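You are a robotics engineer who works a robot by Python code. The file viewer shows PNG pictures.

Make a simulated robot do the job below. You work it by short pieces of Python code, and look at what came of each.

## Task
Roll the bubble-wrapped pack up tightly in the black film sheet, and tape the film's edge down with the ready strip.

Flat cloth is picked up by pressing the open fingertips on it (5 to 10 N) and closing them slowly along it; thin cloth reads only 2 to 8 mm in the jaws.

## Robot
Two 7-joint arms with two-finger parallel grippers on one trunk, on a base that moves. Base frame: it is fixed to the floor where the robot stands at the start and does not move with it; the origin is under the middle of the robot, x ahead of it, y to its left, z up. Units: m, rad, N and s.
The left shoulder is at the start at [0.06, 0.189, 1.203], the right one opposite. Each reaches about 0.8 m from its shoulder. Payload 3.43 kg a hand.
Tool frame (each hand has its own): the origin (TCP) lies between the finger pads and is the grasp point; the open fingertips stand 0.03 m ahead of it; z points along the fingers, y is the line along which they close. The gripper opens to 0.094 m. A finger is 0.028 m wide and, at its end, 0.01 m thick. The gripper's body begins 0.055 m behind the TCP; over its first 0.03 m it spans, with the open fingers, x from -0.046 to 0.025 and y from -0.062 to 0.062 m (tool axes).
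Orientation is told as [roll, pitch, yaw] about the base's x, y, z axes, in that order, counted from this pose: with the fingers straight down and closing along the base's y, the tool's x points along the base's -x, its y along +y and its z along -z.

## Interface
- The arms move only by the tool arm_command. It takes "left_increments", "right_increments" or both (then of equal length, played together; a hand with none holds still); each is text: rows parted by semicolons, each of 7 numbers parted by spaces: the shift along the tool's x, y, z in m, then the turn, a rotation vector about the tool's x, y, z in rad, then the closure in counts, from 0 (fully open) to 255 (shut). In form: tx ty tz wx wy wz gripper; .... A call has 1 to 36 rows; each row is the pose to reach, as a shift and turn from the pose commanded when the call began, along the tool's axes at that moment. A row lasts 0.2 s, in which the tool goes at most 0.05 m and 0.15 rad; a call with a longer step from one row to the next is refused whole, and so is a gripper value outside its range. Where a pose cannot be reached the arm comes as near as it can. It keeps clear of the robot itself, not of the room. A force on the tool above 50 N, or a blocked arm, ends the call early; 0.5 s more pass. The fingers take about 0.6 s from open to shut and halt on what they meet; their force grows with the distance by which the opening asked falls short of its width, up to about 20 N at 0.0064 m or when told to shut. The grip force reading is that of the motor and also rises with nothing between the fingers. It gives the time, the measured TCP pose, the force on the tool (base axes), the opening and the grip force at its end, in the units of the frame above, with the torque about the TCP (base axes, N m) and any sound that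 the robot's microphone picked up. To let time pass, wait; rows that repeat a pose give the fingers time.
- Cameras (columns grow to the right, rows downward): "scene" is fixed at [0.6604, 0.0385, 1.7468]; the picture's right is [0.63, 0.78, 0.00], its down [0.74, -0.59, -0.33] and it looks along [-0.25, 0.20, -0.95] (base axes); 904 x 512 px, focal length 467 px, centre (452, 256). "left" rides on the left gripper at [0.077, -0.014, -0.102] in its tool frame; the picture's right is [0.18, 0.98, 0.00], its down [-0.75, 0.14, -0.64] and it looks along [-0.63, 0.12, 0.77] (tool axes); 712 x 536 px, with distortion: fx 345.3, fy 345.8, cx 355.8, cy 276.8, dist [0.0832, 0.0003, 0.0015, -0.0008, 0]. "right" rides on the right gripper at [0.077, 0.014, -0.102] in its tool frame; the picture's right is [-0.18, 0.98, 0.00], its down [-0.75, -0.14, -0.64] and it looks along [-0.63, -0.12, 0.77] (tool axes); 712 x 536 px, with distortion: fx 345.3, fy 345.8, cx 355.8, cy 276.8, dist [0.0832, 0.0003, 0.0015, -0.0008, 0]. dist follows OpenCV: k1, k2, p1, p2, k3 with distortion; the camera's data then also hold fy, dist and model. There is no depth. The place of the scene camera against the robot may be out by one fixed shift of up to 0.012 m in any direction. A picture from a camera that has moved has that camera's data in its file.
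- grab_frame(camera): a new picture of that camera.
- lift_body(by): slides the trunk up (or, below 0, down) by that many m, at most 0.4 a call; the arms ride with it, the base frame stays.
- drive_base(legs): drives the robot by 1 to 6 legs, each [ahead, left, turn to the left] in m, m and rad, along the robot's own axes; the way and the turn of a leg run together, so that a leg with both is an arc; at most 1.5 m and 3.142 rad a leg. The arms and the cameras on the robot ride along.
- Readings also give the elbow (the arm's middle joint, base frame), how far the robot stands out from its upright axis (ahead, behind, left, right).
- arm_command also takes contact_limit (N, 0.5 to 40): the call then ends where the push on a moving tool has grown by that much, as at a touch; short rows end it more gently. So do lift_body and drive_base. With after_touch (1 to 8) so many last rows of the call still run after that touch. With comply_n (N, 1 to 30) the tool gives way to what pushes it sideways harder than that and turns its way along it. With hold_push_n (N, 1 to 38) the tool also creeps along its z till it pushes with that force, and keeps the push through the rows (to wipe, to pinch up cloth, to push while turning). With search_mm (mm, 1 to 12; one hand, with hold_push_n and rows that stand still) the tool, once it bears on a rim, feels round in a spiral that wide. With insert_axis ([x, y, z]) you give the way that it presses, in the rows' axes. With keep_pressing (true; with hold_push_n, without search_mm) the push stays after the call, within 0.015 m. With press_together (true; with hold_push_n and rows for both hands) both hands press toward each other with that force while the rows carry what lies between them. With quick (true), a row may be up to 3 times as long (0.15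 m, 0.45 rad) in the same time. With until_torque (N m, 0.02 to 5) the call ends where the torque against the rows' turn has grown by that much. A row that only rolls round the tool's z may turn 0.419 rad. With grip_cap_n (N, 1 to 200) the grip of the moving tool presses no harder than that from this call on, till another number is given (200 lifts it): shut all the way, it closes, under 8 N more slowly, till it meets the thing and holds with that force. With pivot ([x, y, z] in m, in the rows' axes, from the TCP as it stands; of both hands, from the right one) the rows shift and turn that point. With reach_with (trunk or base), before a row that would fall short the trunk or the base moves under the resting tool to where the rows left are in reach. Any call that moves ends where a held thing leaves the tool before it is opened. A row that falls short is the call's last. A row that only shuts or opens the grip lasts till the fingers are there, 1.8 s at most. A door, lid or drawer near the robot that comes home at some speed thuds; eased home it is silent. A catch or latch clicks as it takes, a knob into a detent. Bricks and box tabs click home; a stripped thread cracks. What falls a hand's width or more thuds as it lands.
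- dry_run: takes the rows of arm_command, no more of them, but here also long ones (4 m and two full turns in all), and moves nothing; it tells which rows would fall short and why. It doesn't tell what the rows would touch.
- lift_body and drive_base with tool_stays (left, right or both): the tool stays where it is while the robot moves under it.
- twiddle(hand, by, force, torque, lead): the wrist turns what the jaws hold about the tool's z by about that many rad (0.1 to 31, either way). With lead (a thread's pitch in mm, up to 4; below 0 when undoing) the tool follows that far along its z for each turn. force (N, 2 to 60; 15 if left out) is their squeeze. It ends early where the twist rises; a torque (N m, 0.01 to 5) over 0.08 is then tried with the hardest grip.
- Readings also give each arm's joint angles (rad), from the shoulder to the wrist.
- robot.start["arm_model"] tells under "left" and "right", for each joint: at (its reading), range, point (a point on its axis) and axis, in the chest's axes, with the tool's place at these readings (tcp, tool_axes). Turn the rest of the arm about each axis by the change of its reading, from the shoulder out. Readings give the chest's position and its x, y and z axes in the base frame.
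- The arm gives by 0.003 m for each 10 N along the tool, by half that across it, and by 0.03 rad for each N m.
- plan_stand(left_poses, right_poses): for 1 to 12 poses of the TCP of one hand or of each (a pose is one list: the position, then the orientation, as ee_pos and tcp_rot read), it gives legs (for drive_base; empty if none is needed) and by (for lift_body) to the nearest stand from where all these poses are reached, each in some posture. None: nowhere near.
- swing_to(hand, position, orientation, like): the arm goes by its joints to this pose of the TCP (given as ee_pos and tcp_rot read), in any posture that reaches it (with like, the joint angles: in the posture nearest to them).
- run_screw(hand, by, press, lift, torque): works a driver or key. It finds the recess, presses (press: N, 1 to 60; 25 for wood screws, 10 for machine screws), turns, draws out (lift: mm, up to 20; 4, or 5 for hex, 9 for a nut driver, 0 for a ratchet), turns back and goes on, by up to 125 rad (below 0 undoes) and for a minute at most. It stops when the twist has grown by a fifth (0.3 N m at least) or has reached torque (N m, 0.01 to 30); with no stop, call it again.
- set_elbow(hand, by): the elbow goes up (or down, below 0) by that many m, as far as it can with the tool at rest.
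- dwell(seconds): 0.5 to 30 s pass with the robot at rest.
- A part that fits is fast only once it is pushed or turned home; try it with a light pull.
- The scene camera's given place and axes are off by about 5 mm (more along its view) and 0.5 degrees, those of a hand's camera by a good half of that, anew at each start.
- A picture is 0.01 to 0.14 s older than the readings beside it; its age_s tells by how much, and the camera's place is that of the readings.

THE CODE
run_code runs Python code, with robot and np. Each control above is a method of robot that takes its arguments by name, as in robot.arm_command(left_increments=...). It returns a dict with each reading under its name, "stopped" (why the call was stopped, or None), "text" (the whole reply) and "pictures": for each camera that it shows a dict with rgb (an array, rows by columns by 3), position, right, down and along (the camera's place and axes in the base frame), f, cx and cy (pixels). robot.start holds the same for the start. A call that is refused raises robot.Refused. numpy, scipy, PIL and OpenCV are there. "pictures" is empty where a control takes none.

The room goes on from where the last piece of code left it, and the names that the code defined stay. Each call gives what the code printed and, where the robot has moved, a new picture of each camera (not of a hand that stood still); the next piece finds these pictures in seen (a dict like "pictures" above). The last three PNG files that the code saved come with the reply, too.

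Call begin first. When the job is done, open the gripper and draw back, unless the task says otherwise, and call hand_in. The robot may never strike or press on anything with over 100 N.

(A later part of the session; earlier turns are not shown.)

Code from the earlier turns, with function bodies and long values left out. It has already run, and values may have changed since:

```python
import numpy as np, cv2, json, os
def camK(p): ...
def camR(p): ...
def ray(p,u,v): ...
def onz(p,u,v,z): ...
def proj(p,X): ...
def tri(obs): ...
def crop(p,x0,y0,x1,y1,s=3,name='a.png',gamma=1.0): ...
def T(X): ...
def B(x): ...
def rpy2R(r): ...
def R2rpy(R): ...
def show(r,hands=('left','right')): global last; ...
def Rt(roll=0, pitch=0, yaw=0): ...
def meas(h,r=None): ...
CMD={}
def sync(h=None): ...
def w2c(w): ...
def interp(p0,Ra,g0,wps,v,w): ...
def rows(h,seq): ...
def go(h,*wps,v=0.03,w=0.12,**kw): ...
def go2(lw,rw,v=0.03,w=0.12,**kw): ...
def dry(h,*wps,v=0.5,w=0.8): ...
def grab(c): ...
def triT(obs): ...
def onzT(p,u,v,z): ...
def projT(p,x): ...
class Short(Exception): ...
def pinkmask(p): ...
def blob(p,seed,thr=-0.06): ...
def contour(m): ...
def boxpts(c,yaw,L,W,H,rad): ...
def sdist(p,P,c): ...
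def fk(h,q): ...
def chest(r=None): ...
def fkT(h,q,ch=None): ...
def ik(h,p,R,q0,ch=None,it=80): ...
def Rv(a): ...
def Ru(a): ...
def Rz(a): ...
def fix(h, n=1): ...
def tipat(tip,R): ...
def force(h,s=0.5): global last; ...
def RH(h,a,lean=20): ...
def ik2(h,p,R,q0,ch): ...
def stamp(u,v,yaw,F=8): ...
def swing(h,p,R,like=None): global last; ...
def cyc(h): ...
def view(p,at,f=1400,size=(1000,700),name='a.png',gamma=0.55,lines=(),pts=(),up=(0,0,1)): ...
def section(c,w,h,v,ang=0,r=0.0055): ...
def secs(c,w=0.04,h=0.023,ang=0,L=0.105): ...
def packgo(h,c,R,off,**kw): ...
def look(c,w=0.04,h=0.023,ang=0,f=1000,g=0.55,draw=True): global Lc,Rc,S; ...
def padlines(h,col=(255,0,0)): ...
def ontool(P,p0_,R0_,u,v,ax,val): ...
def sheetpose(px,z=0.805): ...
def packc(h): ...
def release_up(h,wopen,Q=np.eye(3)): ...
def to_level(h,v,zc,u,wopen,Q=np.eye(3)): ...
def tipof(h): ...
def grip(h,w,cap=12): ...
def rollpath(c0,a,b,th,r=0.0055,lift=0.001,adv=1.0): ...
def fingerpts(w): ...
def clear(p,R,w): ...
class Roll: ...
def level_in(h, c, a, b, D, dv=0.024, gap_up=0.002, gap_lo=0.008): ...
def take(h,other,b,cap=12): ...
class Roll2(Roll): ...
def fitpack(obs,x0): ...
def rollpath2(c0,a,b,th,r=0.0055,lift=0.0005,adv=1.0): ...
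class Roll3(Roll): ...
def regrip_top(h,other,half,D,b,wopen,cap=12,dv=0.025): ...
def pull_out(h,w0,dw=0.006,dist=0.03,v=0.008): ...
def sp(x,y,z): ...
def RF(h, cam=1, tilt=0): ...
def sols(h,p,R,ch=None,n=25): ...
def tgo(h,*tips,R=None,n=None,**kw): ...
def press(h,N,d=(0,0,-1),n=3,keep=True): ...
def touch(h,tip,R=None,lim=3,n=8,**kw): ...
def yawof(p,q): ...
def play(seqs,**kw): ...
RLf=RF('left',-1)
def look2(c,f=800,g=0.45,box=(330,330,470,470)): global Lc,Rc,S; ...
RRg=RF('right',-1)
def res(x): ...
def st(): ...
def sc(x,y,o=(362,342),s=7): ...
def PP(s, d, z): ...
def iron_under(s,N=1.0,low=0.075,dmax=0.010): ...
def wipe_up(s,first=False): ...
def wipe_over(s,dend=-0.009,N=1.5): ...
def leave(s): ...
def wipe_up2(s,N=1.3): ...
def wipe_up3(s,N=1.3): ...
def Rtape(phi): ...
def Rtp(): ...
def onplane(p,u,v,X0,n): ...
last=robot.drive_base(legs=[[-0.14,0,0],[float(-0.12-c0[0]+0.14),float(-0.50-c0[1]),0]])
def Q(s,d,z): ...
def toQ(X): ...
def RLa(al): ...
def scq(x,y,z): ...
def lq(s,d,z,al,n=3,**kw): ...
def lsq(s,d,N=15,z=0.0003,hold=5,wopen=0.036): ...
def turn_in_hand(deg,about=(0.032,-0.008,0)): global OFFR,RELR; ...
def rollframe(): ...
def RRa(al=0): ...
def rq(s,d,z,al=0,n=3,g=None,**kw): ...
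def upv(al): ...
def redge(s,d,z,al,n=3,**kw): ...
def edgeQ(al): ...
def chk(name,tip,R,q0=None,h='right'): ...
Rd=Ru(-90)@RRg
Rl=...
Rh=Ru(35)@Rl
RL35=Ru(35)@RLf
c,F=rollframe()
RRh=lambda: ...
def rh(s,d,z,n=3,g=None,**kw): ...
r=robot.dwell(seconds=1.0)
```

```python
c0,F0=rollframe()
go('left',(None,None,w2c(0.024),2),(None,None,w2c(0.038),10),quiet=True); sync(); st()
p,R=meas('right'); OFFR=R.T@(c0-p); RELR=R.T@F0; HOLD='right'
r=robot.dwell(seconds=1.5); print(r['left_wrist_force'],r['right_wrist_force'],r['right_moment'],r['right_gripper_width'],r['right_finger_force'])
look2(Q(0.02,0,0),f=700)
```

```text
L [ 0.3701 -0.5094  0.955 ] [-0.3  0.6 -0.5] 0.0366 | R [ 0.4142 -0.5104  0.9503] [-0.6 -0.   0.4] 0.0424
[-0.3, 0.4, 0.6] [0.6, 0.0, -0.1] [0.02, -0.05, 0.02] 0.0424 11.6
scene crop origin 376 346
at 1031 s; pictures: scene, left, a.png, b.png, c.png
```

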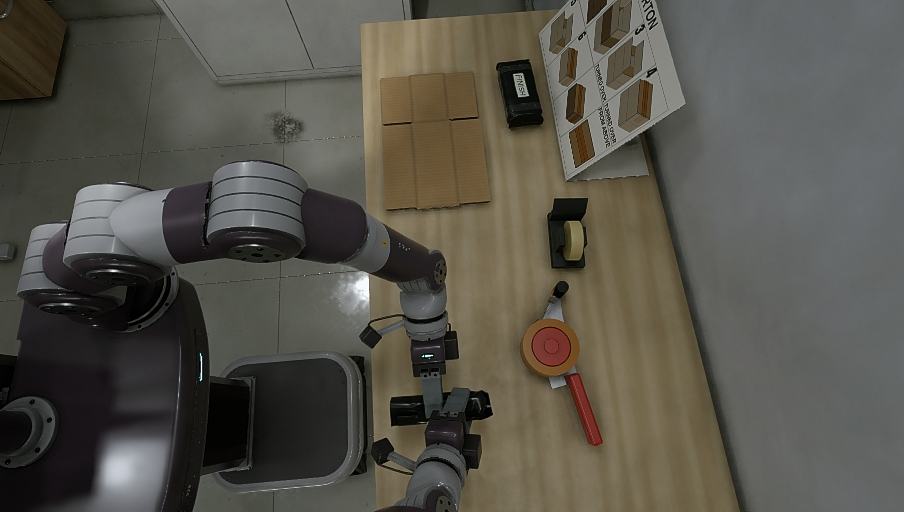

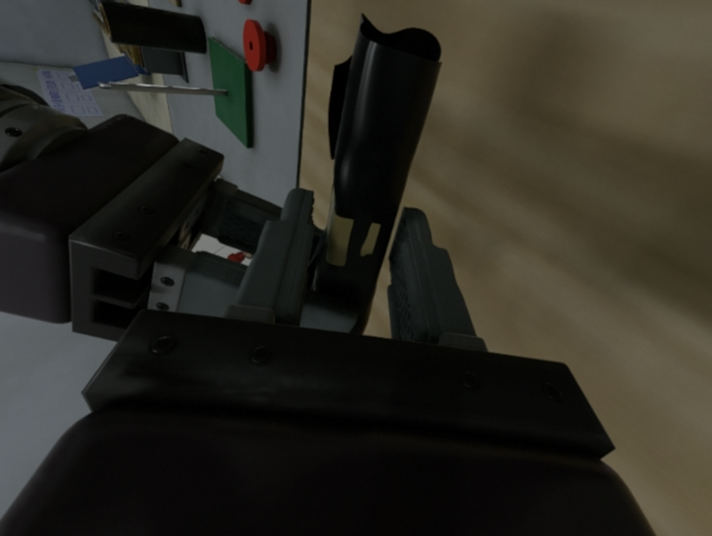

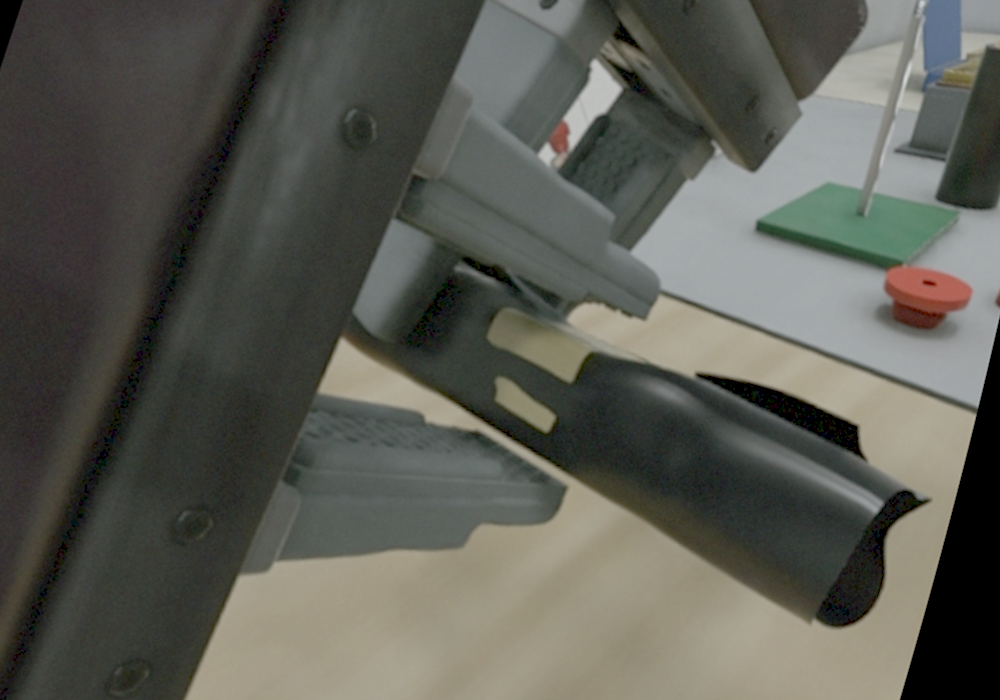

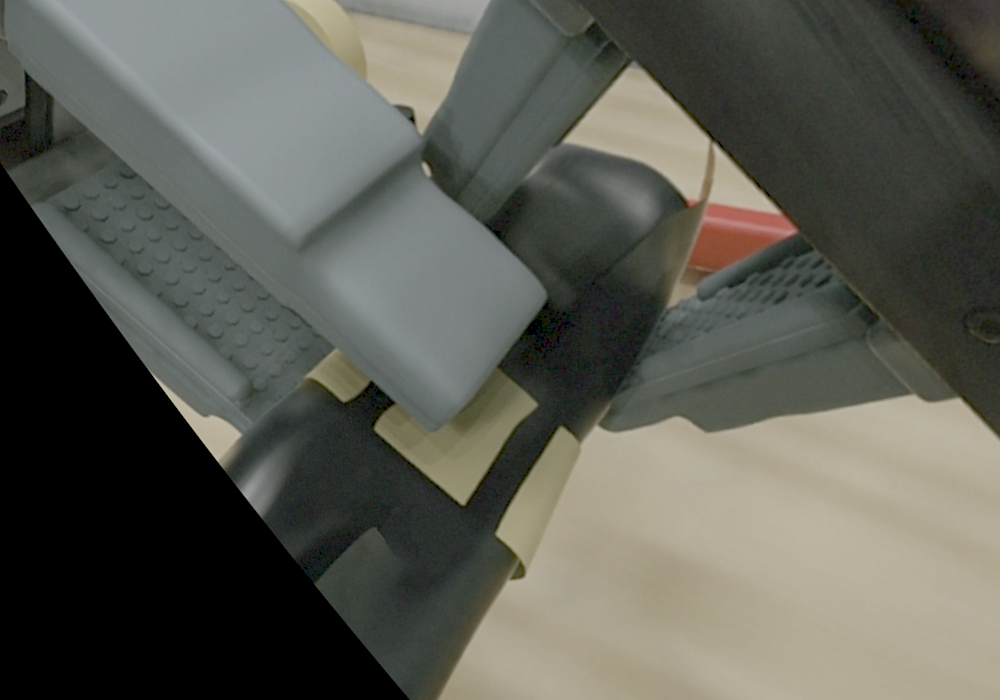

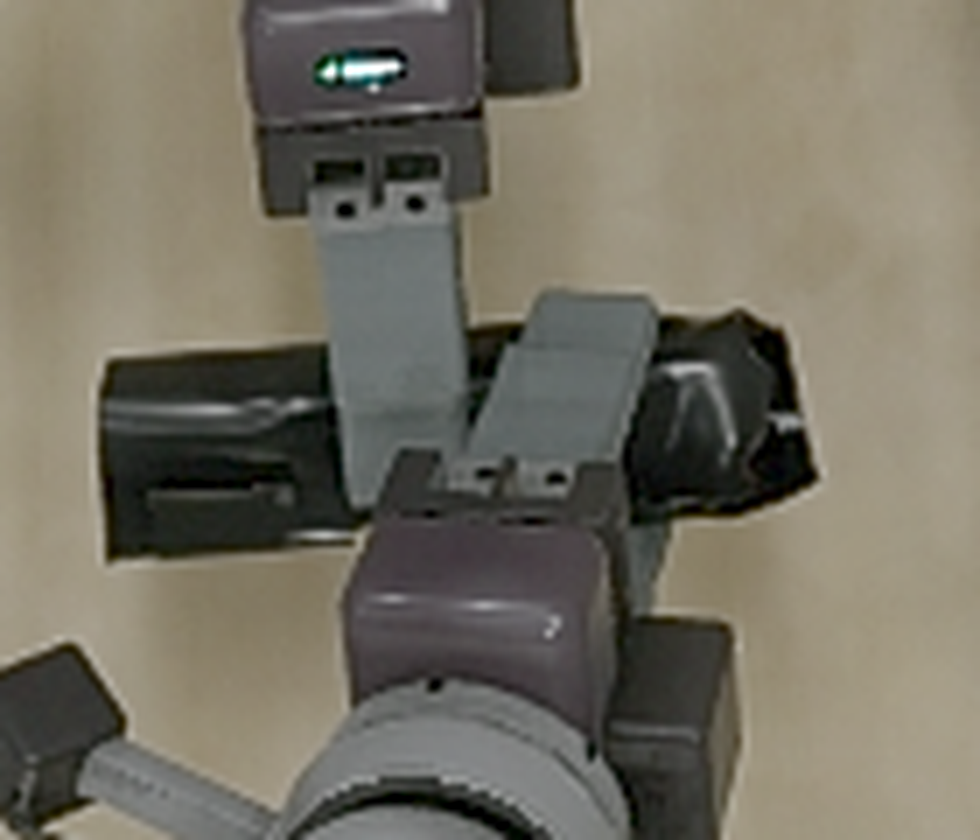

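```python
p,R=CMD['left']
go('left',(p-0.002*R[:,2],None,w2c(0.046),4),(p-0.045*R[:,2],None,None,8),contact_limit=4,quiet=True); sync(); st()
p,R=CMD['left']
go('left',(p-0.06*R[:,2],None,None,4),quiet=True); sync(); st()
look2(Q(0.0,0,0),f=800)
```

```text
L [ 0.3694 -0.4739  0.9809] [0.  0.5 0.2] 0.0457 | R [ 0.4142 -0.5104  0.9503] [-0.6  0.3 -0.2] 0.0424
   L [ 0.3702 -0.426   1.0152] [-0.5  0.  -0.4] 0.0457 | R [ 0.4141 -0.5104  0.9503] [ 0.2 -0.3 -0.7] 0.0424
scene crop origin 364 348
at 1035 s; pictures: scene, left, a.png, b.png, c.png
```

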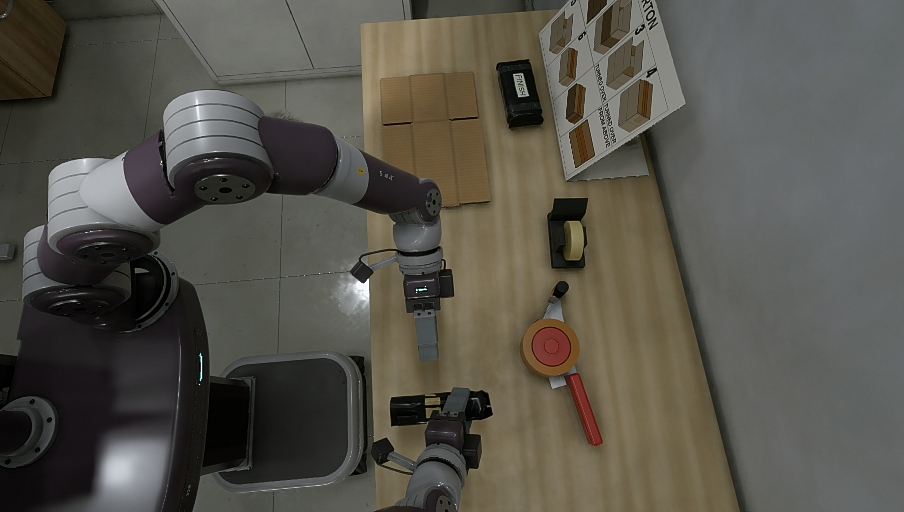

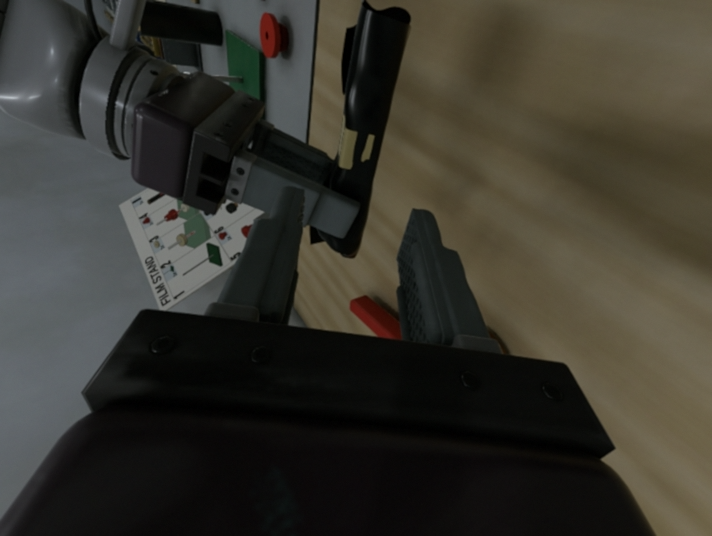

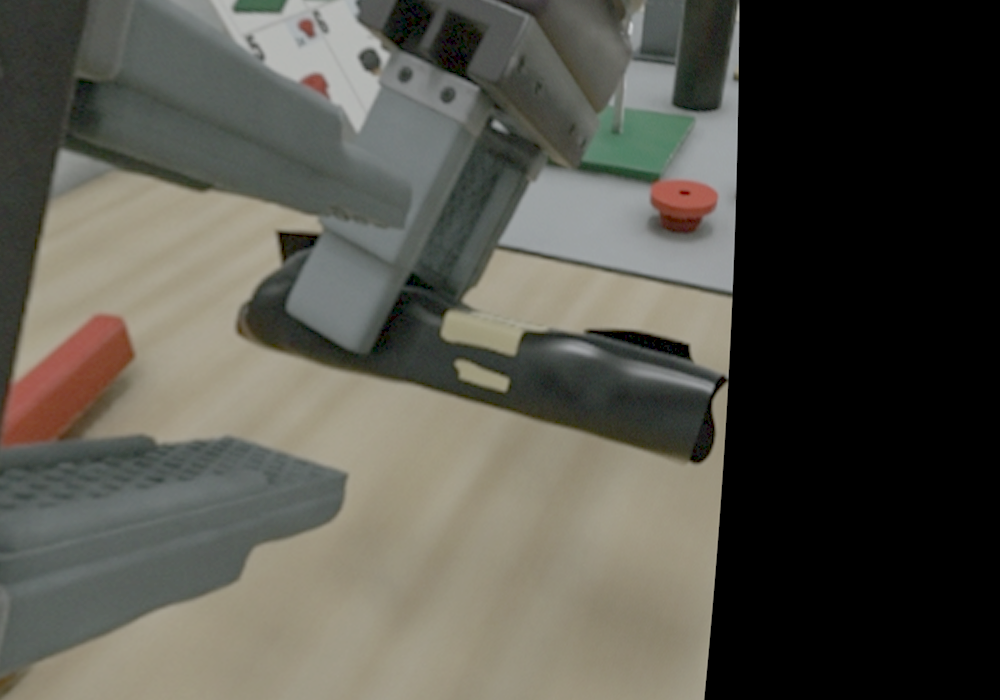

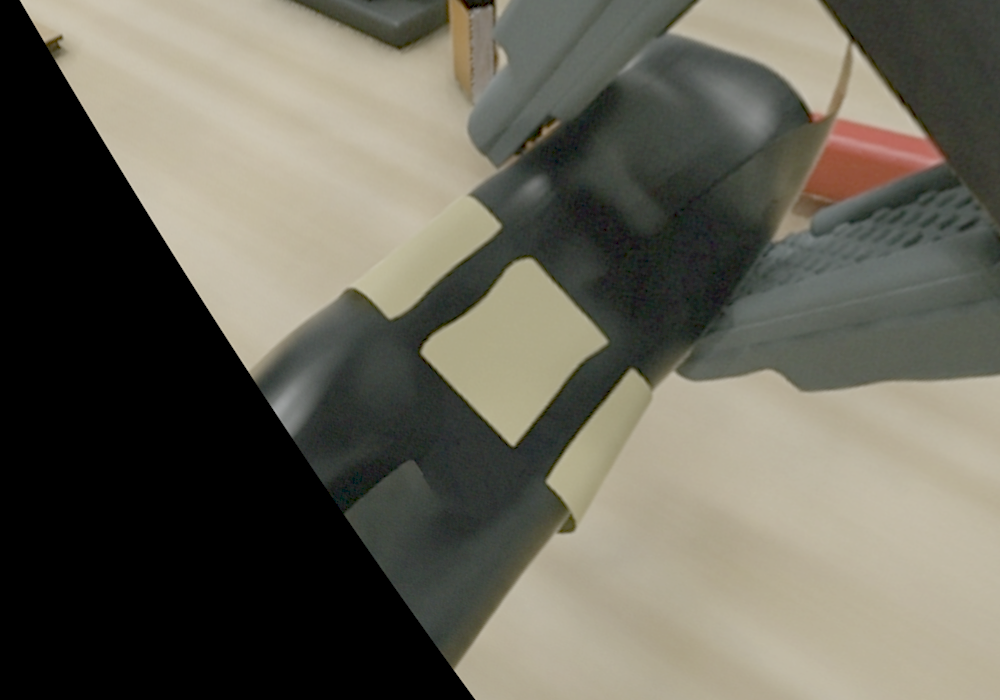

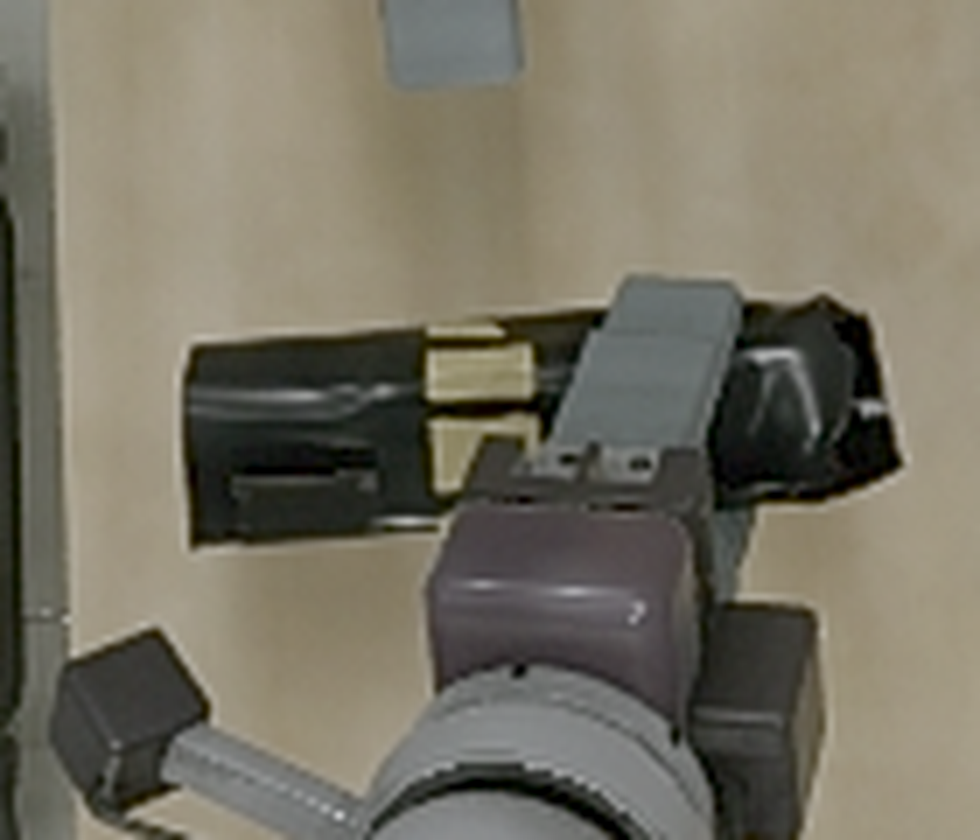

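```python
def rollpose(c,F):
    R=F@RELR.T; return np.array(c)-R@OFFR,R
sync()
YAW=0
p,R=rollpose([0.385,-0.555,0.93],Rz(YAW))
dry('right',(p,R,None))
go('right',(p,R,None),v=0.01,w=0.05,quiet=True); sync(); st(); print(rollframe(), last['right_joint angles'])
p,R=rollpose([0.385,-0.555,0.853],Rz(YAW))
go('right',(p,R,None),v=0.012,w=0.05,quiet=True,contact_limit=4); sync(); st(); print(rollframe(), last['right_joint angles'])
RL25=Ru(25)@RLf
go('left',(tipat([0.43,-0.45,0.875],RL25),RL25,w2c(0.08)),v=0.02,w=0.08,quiet=True); sync(); st()
look2(Q(0.0,0,0),f=800)
```

```text
right hand would fall short: row 1 (row 1: joint 7 at its end (1 is at the shoulder); short by 0.011 m and 0.192 rad; another posture of the arm reaches the last pose; with reach_with the robot looks for a place from which the rows are in reach)
DRY: right hand would fall short: row 11, 12, 13 (row 11: joint 7 at its end (1 is at the shoulder); short by 0.005 m and 0.087 rad; another posture of the arm reaches the last pose; with reach_with the robot looks for a place from which the rows are in reach)
Traceback (most recent call last):
  File "code5", line 47, in go
    return play({h:interp(*CMD[h],GR[h],wps,v,w)},**kw)
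  File "code100", line 5, in play
    with contextlib.redirect_stdout(buf): return _p3(seqs,**kw)
                                                 ~~~^^^^^^^^^^^
  File "code35", line 27, in play
    with contextlib.redirect_stdout(buf): return _p2(seqs,**kw)
                                                 ~~~^^^^^^^^^^^
  File "code30", line 7, in play
    if 'fall short' in r['text']: print('DRY:',r['text']); raise Short('dry')
                                                           ^^^^^^^^^^^^^^^^^^
Short: dry
at 1035 s; pictures: scene
```

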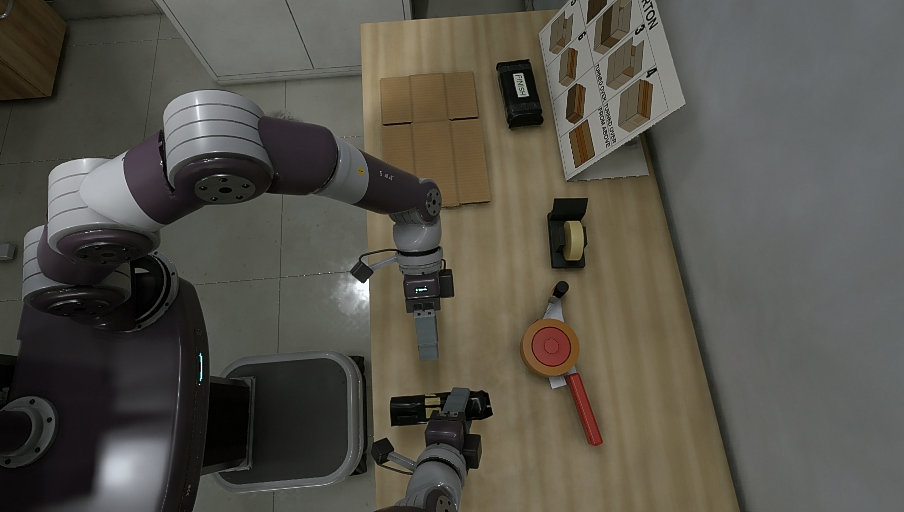

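```python
print(last['right_joint angles'])
for YAW in (20,30,45,60,90):
  for c in ([0.385,-0.555],[0.37,-0.62]):
    p,R=rollpose([*c,0.92],Rz(YAW)); p2,_=rollpose([*c,0.808],Rz(YAW))
    print(YAW,c,end=' '); dry('right',(p,R,None),(p2,R,None),v=0.02,w=0.08)
```

```text
[-0.108, 0.641, 0.464, 1.51, -1.796, -0.565, 2.129]
20 [0.385, -0.555] right hand would fall short: row 9, 10, 11, 12, 13, 14, 15 (row 9: joint 5 at its end (1 is at the shoulder); short by 0.004 m and 0.07 rad; another posture of the arm reaches the last pose; with reach_with the robot looks for a place from which the rows are in reach)
20 [0.37, -0.62] every row is in reach
30 [0.385, -0.555] right hand would fall short: row 11 (row 11: joint 5 at its end (1 is at the shoulder); short by 0.007 m and 0.017 rad; another posture of the arm reaches the last pose; with reach_with the robot looks for a place from which the rows are in reach)
30 [0.37, -0.62] every row is in reach
45 [0.385, -0.555] every row is in reach
45 [0.37, -0.62] every row is in reach
60 [0.385, -0.555] every row is in reach
60 [0.37, -0.62] every row is in reach
90 [0.385, -0.555] every row is in reach
90 [0.37, -0.62] every row is in reach
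at 1035 s; pictures: scene
```

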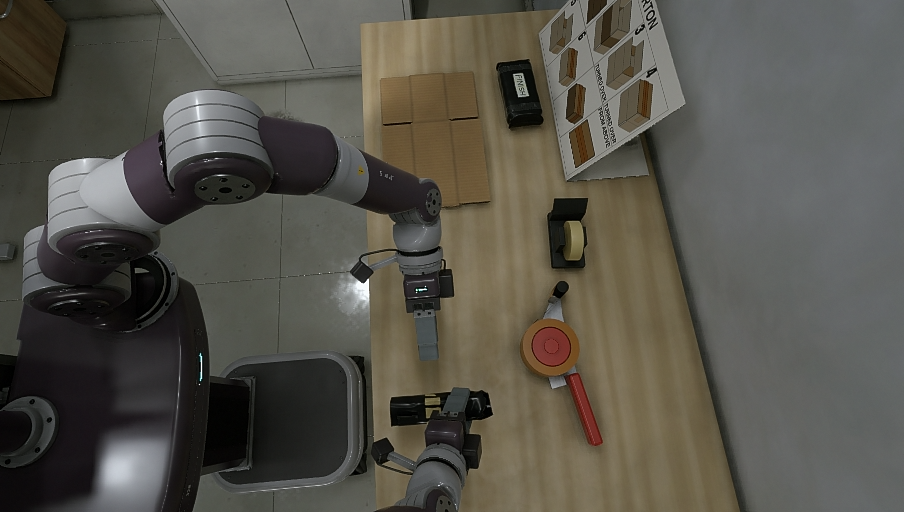

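```python
p,R=CMD['left']
go('left',(p+[0,0.06,0.0],None,None),quiet=True); sync()
YAW=90; C0=[0.37,-0.58]
p,R=rollpose([*C0,0.92],Rz(YAW))
go('right',(p,R,None),v=0.01,w=0.06,quiet=True); sync(); st(); print(rollframe(), last['right_joint angles'])
p,R=rollpose([*C0,0.853],Rz(YAW))
go('right',(p,R,None),v=0.012,w=0.05,quiet=True,contact_limit=4); sync(); st(); print(rollframe(), last['right_joint angles'])
look2(Q(0.0,0,0),f=800)
```

```text
L [ 0.3703 -0.3658  1.0148] [-0.4  0.3 -0.4] 0.0457 | R [ 0.3695 -0.5377  0.9158] [ 0.2  1.9 -0.3] 0.0426
(array([ 0.3698, -0.5815,  0.9192]), array([[-0.0005, -1.    ,  0.0043],
       [ 1.    , -0.0005, -0.0014],
       [ 0.0014,  0.0043,  1.    ]])) [-0.192, 0.7, 0.408, 1.436, -2.658, -0.602, 1.353]
   L [ 0.3703 -0.3662  1.0148] [ 0.  -0.9  0.6] 0.0457 | R [ 0.369  -0.5371  0.8501] [ 0.1 -0.4 -0.2] 0.0423
(array([ 0.3692, -0.5808,  0.8536]), array([[-0.0002, -1.    , -0.0005],
       [ 1.    , -0.0002, -0.0004],
       [ 0.0004, -0.0005,  1.    ]])) [-0.197, 0.848, 0.454, 1.347, -2.574, -0.503, 1.257]
scene crop origin 368 389
at 1046 s; pictures: scene, right, left, a.png, b.png, c.png
```

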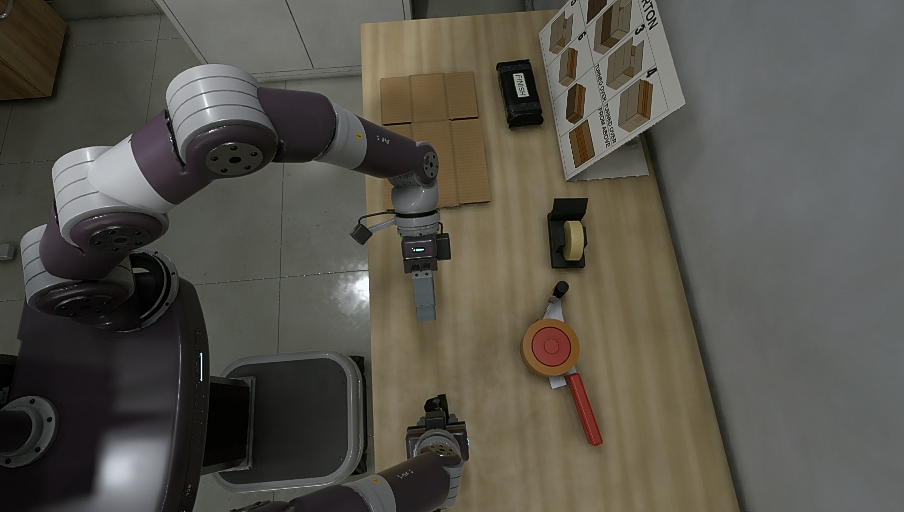

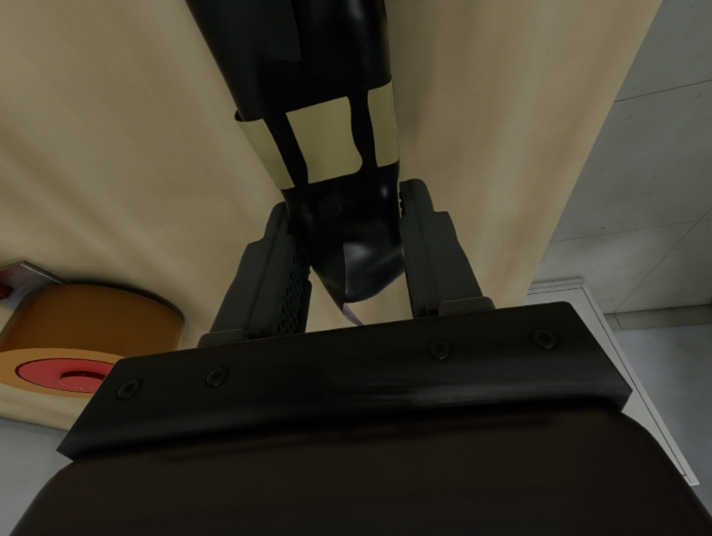

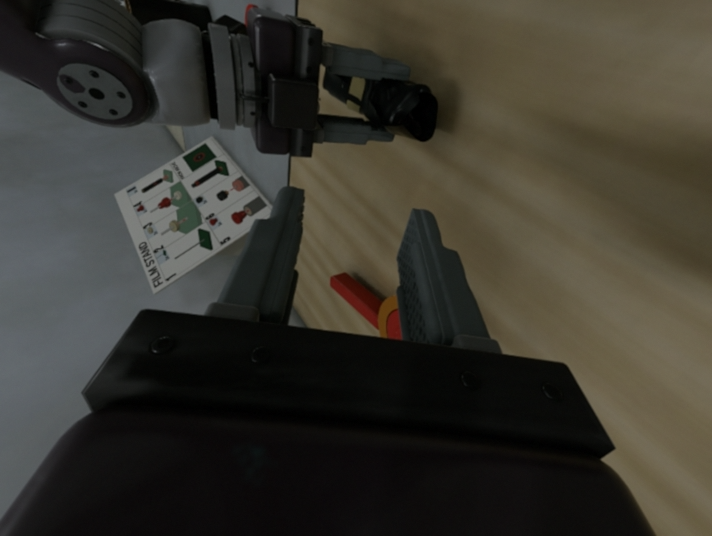

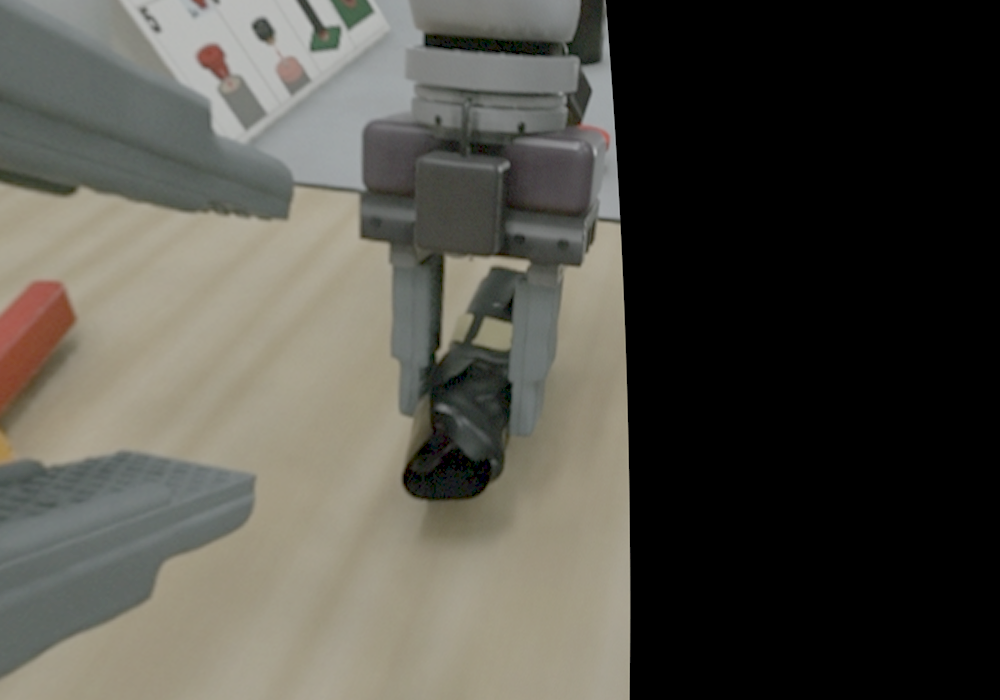

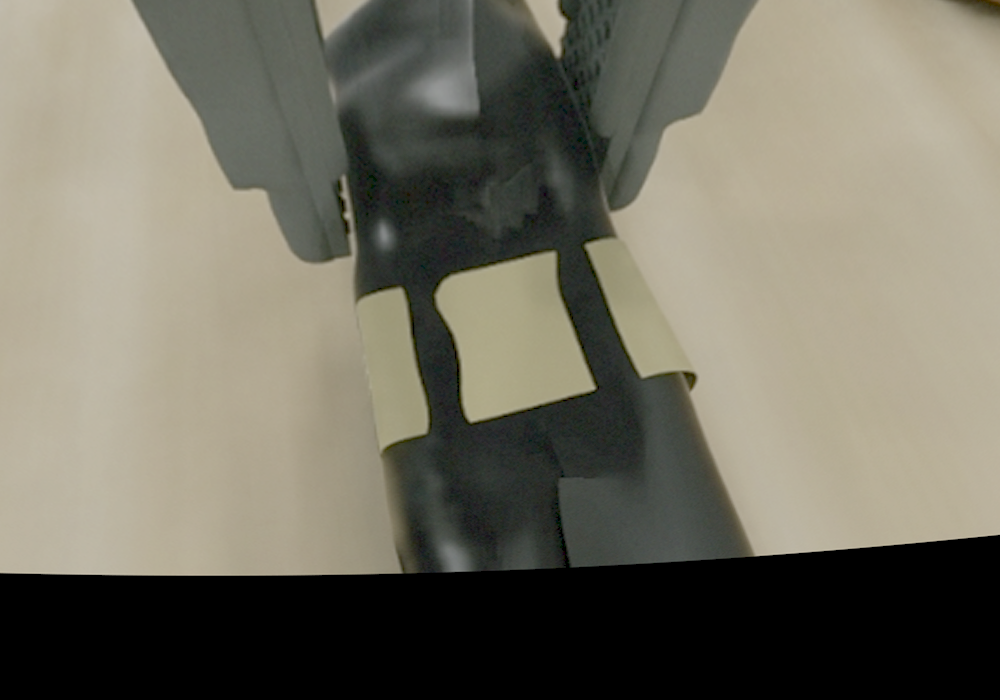

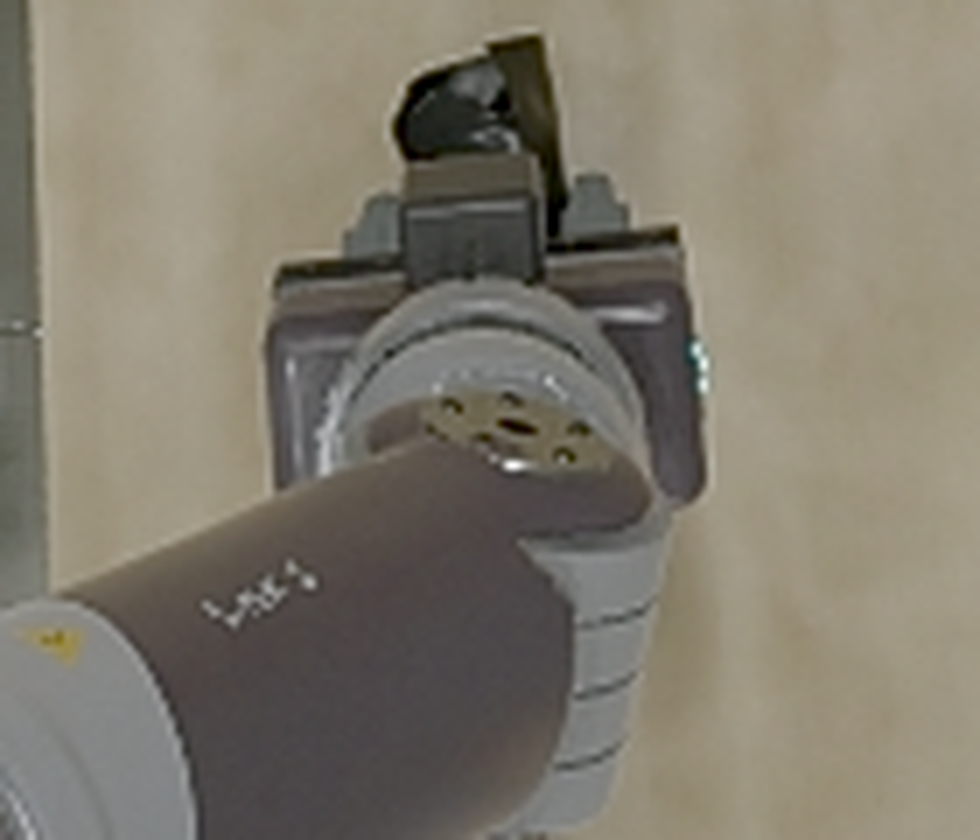

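```python
RL20=Ru(20)@RLf
go('left',(tipat([0.36,-0.40,0.885],RL20),RL20,w2c(0.085)),v=0.02,w=0.08,quiet=True,contact_limit=5); sync(); st()
p,R=rollpose([*C0,0.826],Rz(YAW))
go('right',(p,R,None,8),quiet=True,contact_limit=2.5); sync(); st(); print(rollframe()[0],last['stopped'])
look2(Q(0.02,0,0),f=1200)
```

```text
L [ 0.357  -0.3981  0.8847] [-0.1  0.4  0.2] 0.0846 | R [ 0.369  -0.5371  0.8504] [-0.5  0.  -0.5] 0.0423
   L [ 0.3571 -0.398   0.8845] [ 0.5 -0.7 -0.4] 0.0846 | R [ 0.3714 -0.5356  0.8221] [-0.7  0.5 -0.1] 0.0423
[ 0.3717 -0.5793  0.8256] None
scene crop origin 369 375
at 1055 s; pictures: scene, right, left, a.png, b.png, c.png
```

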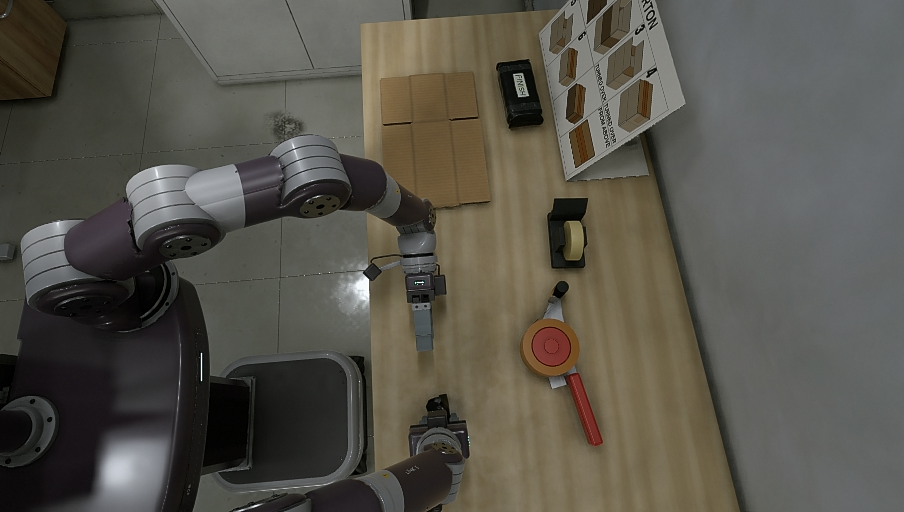

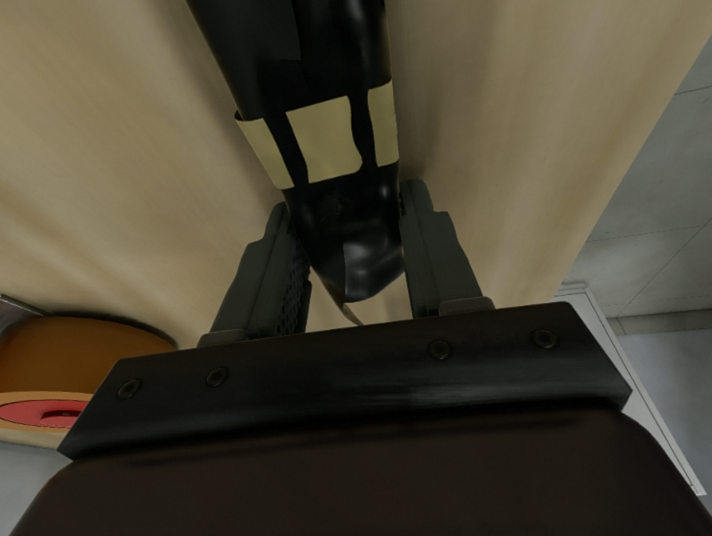

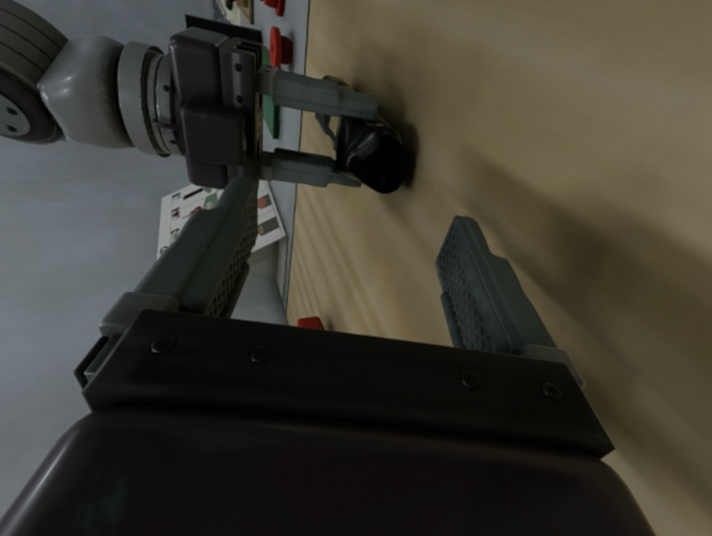

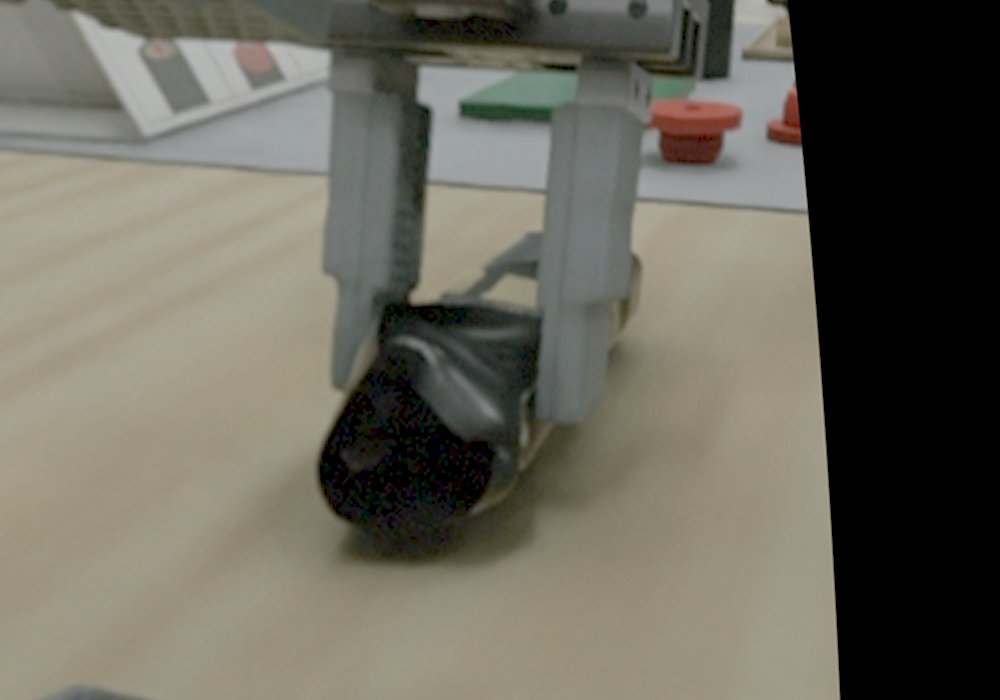

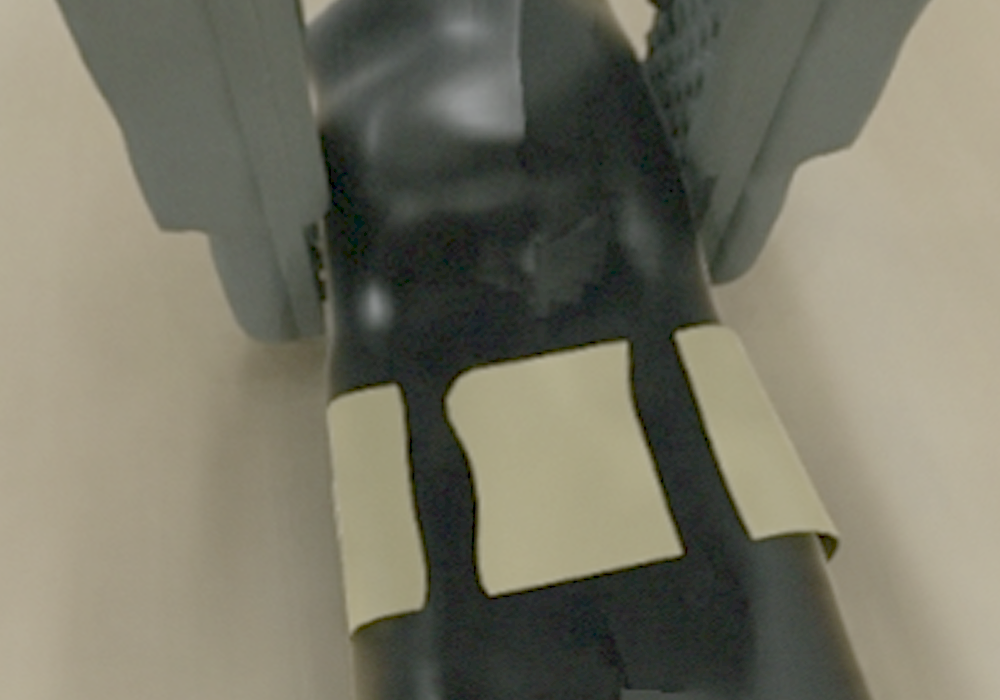

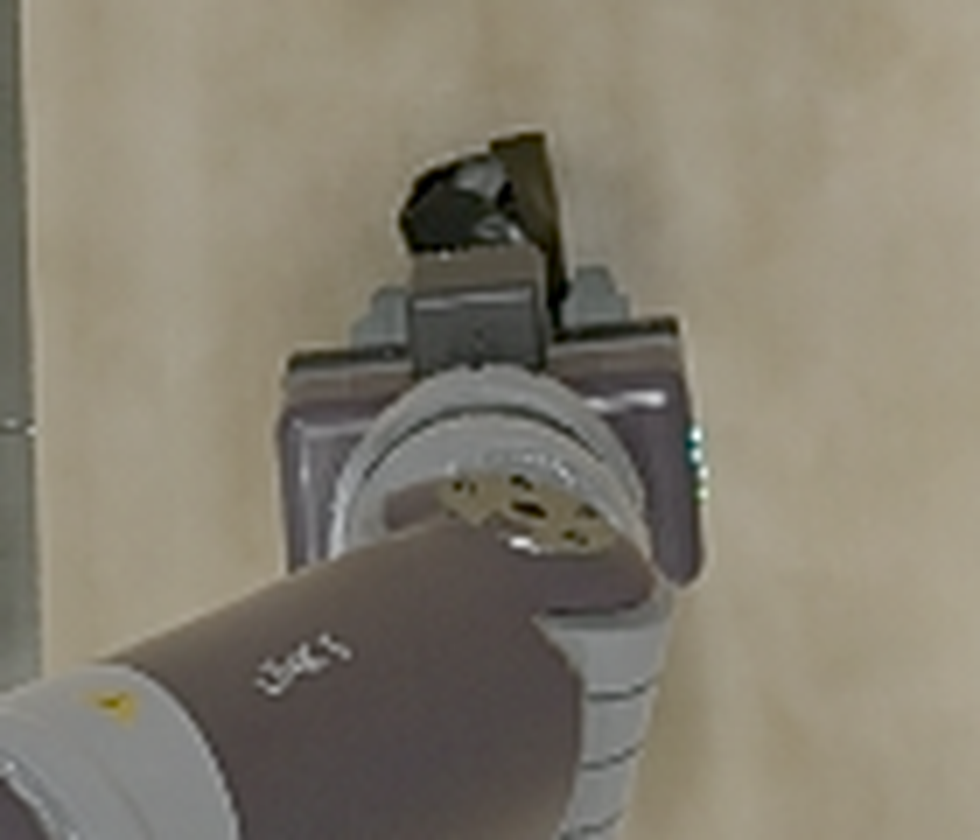

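```python
c=rollframe()[0]
for k in range(3):
    p,R=rollpose([c[0],c[1],0.8135],Rz(YAW))
    go('right',(p,R,None,max(3,int((rollframe()[0][2]-0.8135)/0.001))),quiet=True,contact_limit=1.8); sync(); st()
    z=rollframe()[0][2]; print(z,last['stopped'])
    if z<0.8175: break
if z<0.8185:
    go('right',(None,None,w2c(0.040),1),(None,None,w2c(0.052),10),(None,None,w2c(0.066),5),quiet=True); sync(); st(); print(last['text'][-300:])
CR=rollframe()[0].copy()
look2(CR+[0,0.02,0],f=1200)
```

```text
t=1055.5 stop=stopped in row 3 (right hand): touch
 right T=[ 0.3698 -0.5456  0.8516] z=[ 0.    0.26 -0.96] F=[-0.1 -0.3  0.3] w=0.0423 gf=11.9
   L [ 0.357  -0.3981  0.8846] [-0.1  0.2 -0.4] 0.0846 | R [ 0.3699 -0.5376  0.8227] [-0.1 -0.3  0.3] 0.0423
0.8261850735359509 stopped in row 3 (right hand): the force on the tool changed by as much as was asked; the commanded pose now lies on the row's line, as far along as the tool got
t=1056.5 stop=stopped in row 2 (right hand): touch
 right T=[ 0.3699 -0.5454  0.8515] z=[ 0.    0.26 -0.97] F=[ 0.3 -1.6  0.5] w=0.0424 gf=11.8
   L [ 0.357  -0.3983  0.8846] [ 0.9 -0.1  0. ] 0.0846 | R [ 0.37   -0.5376  0.8225] [ 0.3 -1.6  0.5] 0.0424
0.8261926263029085 stopped in row 2 (right hand): the force on the tool changed by as much as was asked; the commanded pose now lies on the row's line, as far along as the tool got
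t=1057.5 stop=stopped in row 3 (right hand): touch
 right T=[ 0.3698 -0.5453  0.8514] z=[ 0.    0.26 -0.97] F=[ 0.5 -2.   0.5] w=0.0424 gf=12.0
   L [ 0.357  -0.3983  0.8846] [-0.1 -0.2  0.8] 0.0846 | R [ 0.3699 -0.5375  0.8224] [ 0.5 -2.   0.5] 0.0424
0.8260926263029085 stopped in row 3 (right hand): the force on the tool changed by as much as was asked; the commanded pose now lies on the row's line, as far along as the tool got
scene crop origin 368 376
at 1058 s; pictures: scene, a.png, b.png, c.png
```

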